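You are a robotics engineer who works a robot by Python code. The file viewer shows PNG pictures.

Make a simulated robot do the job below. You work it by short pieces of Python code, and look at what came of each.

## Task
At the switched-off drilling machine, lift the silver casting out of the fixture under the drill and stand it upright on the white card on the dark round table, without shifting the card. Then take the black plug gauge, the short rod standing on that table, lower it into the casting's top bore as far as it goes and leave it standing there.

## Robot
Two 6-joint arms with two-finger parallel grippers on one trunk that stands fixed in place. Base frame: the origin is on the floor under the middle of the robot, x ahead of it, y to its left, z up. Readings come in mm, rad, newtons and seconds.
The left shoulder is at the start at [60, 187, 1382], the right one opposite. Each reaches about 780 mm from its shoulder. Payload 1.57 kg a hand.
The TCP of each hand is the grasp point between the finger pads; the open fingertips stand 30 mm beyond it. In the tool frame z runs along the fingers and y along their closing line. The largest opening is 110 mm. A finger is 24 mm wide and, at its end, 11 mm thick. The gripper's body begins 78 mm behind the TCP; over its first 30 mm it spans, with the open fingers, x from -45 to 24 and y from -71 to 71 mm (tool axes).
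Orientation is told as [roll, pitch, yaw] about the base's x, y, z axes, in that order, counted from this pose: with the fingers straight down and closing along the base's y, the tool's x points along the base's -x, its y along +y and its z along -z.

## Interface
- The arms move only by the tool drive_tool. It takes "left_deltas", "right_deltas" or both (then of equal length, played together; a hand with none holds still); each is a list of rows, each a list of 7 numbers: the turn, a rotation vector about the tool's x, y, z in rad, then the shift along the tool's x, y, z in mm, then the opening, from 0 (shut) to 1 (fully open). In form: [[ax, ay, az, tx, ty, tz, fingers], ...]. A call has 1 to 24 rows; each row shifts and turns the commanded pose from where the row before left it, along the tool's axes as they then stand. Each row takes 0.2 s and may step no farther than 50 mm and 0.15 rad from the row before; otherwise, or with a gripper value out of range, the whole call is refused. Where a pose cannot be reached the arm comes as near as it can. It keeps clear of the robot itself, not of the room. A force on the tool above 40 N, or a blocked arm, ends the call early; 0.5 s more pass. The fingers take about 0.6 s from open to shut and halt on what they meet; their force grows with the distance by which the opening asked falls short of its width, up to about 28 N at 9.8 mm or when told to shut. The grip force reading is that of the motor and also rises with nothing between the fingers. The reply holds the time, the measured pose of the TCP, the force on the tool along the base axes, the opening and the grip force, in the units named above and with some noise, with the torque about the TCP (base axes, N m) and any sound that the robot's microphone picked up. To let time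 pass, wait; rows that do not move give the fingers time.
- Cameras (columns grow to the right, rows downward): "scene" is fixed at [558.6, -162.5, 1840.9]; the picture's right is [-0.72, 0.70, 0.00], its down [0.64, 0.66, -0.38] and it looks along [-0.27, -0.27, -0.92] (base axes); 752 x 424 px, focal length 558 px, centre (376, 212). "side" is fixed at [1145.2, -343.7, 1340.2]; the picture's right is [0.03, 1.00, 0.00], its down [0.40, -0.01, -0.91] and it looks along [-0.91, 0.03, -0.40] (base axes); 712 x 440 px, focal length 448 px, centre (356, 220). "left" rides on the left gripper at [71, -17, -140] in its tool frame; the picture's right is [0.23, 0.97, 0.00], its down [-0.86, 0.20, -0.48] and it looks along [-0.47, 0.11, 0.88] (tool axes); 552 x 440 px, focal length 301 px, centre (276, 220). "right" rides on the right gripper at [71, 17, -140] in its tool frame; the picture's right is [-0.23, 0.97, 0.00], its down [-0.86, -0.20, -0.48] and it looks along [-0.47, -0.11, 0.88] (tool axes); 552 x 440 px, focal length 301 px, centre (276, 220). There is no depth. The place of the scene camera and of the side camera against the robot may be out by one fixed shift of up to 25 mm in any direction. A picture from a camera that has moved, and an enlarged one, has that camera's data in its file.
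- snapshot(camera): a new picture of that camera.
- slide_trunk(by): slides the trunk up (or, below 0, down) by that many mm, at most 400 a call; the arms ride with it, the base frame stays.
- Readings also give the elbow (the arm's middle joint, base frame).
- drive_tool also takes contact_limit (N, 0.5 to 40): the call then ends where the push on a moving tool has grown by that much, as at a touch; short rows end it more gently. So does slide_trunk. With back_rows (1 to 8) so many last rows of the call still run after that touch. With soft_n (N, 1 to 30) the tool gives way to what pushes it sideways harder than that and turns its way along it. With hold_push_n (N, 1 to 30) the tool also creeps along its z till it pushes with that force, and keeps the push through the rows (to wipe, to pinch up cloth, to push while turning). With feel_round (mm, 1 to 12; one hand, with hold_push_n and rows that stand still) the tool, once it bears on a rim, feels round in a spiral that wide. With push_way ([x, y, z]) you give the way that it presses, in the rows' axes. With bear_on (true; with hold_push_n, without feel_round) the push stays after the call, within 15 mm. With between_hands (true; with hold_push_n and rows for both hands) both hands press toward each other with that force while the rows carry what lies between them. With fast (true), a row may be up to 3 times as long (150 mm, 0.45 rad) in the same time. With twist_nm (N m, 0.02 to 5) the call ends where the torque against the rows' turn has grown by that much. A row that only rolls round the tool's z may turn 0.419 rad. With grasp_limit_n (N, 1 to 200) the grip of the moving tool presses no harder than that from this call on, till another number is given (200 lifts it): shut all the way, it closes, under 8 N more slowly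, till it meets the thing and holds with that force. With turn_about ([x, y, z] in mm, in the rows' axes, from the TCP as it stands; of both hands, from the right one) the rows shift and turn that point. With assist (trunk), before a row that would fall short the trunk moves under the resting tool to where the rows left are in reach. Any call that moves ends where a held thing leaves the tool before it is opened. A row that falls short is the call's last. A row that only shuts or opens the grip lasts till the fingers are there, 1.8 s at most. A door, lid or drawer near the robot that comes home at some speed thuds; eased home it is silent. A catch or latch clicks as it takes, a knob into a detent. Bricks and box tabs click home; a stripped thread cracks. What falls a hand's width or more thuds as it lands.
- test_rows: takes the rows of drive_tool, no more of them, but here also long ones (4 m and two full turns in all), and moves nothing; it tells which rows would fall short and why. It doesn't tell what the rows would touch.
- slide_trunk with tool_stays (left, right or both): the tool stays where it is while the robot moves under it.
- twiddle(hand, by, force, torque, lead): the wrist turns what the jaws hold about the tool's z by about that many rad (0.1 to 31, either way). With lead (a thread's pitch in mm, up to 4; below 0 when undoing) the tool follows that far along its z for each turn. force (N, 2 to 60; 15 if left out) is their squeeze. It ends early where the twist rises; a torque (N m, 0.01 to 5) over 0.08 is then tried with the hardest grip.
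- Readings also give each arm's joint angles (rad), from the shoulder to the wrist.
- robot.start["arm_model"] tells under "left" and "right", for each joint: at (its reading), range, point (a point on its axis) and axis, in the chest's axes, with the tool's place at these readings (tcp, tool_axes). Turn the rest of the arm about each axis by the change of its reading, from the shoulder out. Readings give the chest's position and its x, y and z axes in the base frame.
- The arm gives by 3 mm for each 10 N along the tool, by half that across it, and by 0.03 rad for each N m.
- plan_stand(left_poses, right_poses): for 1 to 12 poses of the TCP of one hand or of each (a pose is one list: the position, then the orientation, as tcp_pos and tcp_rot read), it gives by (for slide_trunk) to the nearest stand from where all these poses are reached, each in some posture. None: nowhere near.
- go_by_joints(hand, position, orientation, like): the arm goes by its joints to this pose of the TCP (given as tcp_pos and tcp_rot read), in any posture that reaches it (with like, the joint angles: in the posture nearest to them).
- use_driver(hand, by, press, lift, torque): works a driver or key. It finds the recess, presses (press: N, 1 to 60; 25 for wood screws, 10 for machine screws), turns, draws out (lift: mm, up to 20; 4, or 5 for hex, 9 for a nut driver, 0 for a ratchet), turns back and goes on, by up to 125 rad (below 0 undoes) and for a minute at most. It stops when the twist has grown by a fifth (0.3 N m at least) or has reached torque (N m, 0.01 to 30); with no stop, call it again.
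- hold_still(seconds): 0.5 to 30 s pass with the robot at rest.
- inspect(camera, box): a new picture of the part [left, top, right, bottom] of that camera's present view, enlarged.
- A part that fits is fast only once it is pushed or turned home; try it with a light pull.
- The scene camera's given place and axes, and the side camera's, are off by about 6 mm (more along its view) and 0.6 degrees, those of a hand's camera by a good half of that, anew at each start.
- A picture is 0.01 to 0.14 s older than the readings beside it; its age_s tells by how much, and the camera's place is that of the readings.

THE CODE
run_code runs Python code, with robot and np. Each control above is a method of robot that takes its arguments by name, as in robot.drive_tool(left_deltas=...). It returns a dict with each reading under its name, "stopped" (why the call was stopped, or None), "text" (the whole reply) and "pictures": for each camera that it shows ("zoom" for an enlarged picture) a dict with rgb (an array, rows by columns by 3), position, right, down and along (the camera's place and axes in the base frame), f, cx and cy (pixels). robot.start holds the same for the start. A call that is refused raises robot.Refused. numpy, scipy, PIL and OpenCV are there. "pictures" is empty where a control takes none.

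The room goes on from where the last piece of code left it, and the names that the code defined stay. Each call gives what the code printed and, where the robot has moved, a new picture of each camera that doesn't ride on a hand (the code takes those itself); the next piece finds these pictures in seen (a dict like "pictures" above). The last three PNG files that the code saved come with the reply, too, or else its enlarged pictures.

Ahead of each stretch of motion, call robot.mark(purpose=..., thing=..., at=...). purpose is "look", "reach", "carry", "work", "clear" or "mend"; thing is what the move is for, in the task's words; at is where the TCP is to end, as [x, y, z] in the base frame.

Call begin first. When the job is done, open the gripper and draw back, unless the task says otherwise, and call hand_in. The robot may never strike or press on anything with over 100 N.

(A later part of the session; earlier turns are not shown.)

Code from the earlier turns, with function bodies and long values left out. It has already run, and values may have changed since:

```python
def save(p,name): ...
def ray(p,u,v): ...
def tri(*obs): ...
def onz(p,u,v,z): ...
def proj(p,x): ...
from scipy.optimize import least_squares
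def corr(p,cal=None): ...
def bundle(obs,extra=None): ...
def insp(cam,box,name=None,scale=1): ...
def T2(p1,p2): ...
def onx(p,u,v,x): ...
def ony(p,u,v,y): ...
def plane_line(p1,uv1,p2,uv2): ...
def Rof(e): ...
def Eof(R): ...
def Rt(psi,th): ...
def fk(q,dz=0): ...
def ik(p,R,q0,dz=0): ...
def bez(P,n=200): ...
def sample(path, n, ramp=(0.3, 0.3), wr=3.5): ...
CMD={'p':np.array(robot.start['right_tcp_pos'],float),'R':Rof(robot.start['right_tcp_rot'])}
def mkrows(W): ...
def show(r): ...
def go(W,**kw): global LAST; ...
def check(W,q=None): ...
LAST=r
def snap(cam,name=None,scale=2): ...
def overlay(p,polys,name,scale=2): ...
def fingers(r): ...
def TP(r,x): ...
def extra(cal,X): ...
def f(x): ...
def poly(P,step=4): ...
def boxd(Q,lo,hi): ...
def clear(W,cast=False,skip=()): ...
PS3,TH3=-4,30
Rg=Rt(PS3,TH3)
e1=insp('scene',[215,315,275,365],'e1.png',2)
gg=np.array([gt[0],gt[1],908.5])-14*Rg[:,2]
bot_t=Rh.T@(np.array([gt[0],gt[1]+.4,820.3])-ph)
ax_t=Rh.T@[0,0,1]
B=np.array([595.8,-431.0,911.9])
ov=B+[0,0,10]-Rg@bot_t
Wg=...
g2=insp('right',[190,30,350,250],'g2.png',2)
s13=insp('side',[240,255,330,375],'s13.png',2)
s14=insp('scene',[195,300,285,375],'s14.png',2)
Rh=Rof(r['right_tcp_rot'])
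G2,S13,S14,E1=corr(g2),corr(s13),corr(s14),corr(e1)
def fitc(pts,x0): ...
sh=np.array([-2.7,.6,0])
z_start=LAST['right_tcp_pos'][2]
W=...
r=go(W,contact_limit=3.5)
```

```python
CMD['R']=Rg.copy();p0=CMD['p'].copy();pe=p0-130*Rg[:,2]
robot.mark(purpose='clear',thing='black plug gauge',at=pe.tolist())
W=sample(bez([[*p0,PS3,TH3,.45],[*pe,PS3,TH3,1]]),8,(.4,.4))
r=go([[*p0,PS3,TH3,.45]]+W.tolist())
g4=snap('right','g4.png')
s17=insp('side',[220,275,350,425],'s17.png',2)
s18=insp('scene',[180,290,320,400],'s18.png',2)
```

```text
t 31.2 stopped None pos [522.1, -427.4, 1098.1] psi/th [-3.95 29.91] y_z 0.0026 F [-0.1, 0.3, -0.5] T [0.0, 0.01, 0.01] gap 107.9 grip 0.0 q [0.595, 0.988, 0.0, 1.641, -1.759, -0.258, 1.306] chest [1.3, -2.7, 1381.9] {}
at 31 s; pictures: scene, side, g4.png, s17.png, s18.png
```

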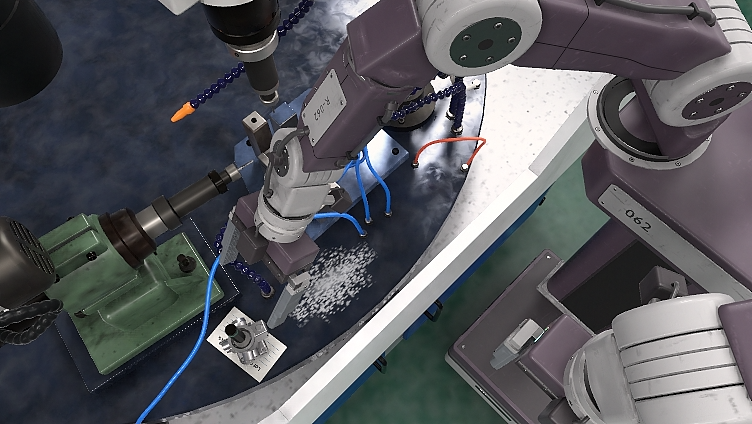

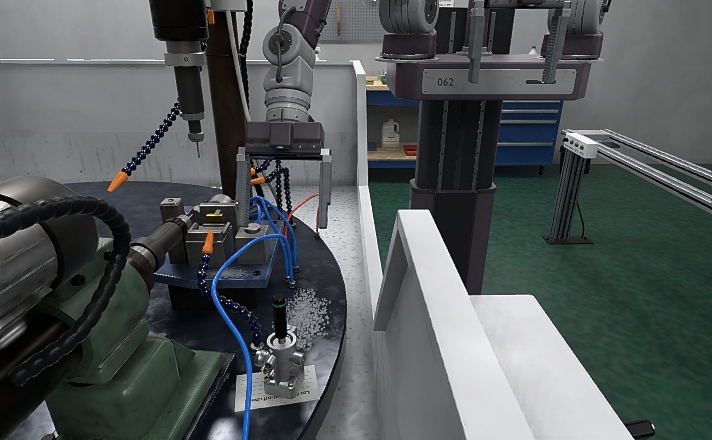

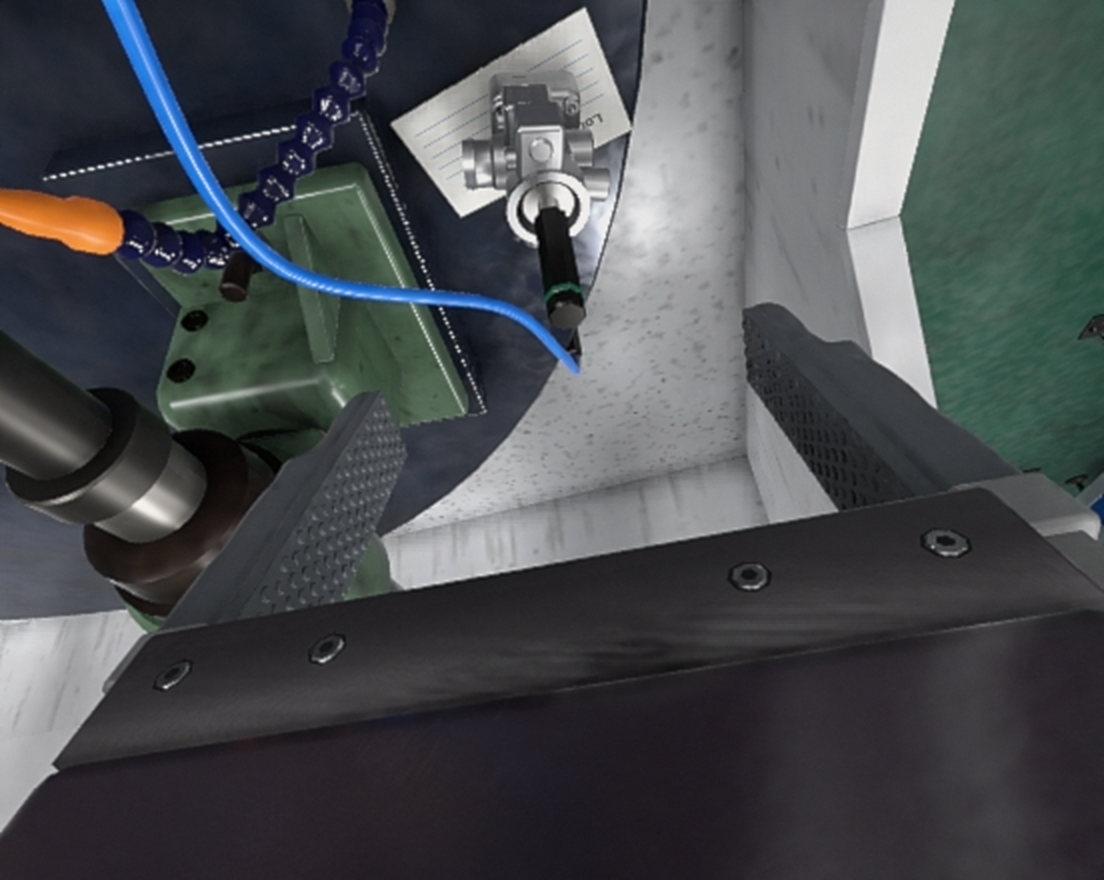

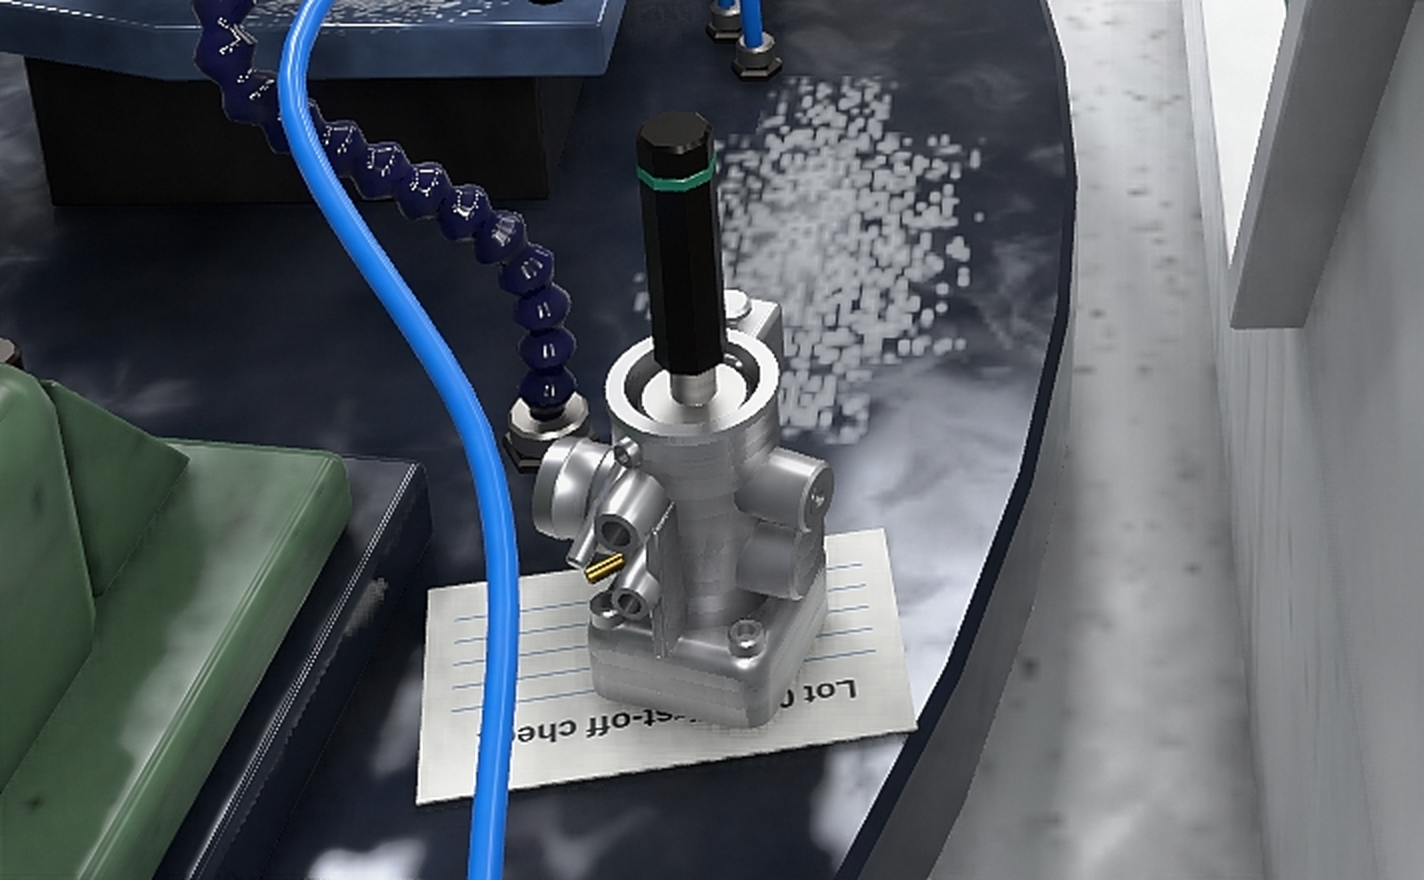

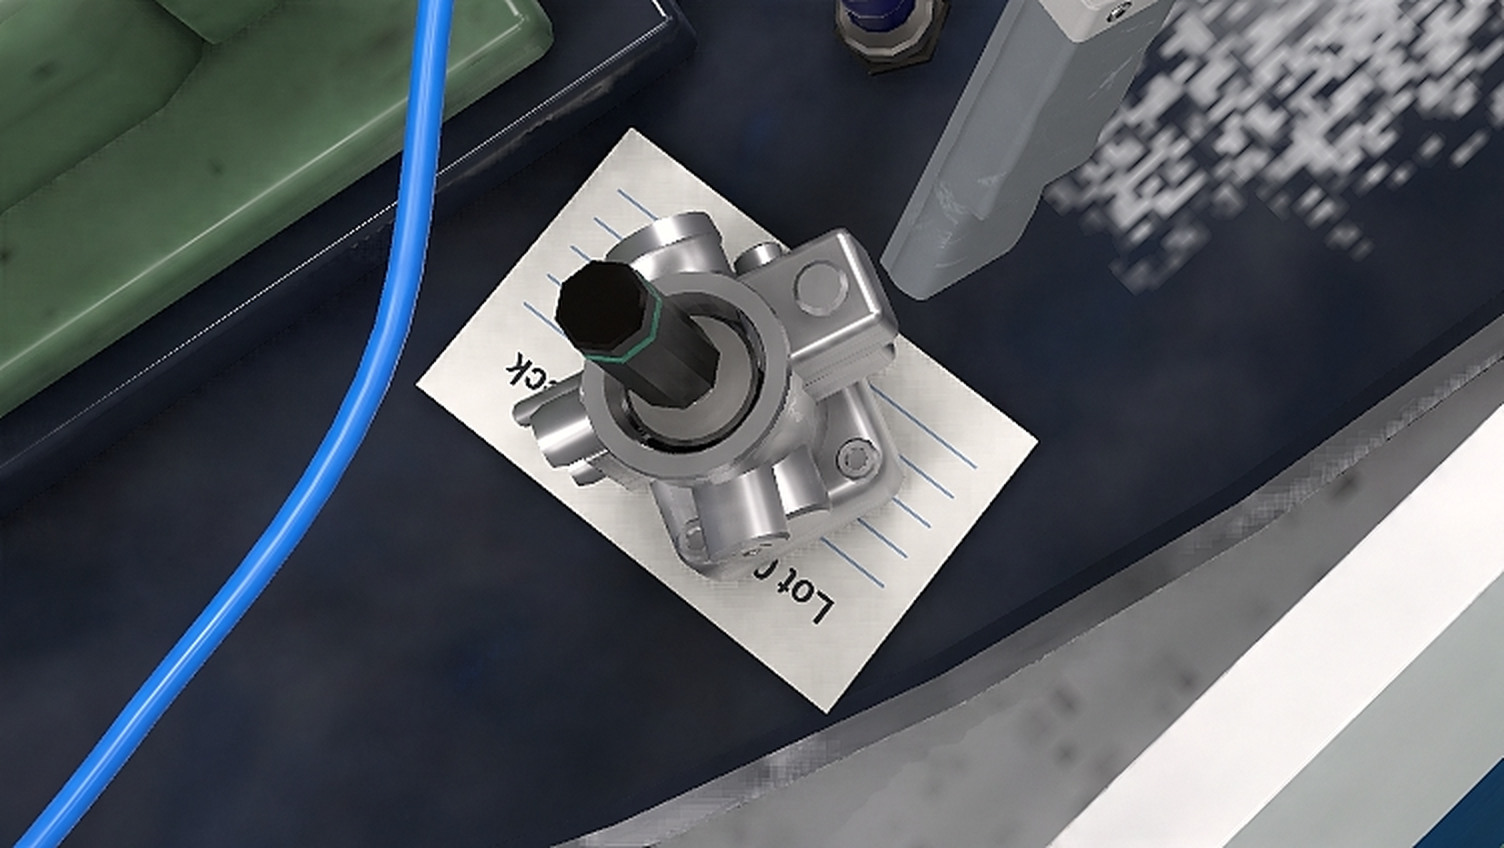

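Request:
hand_in()

```text
Handed in.
```

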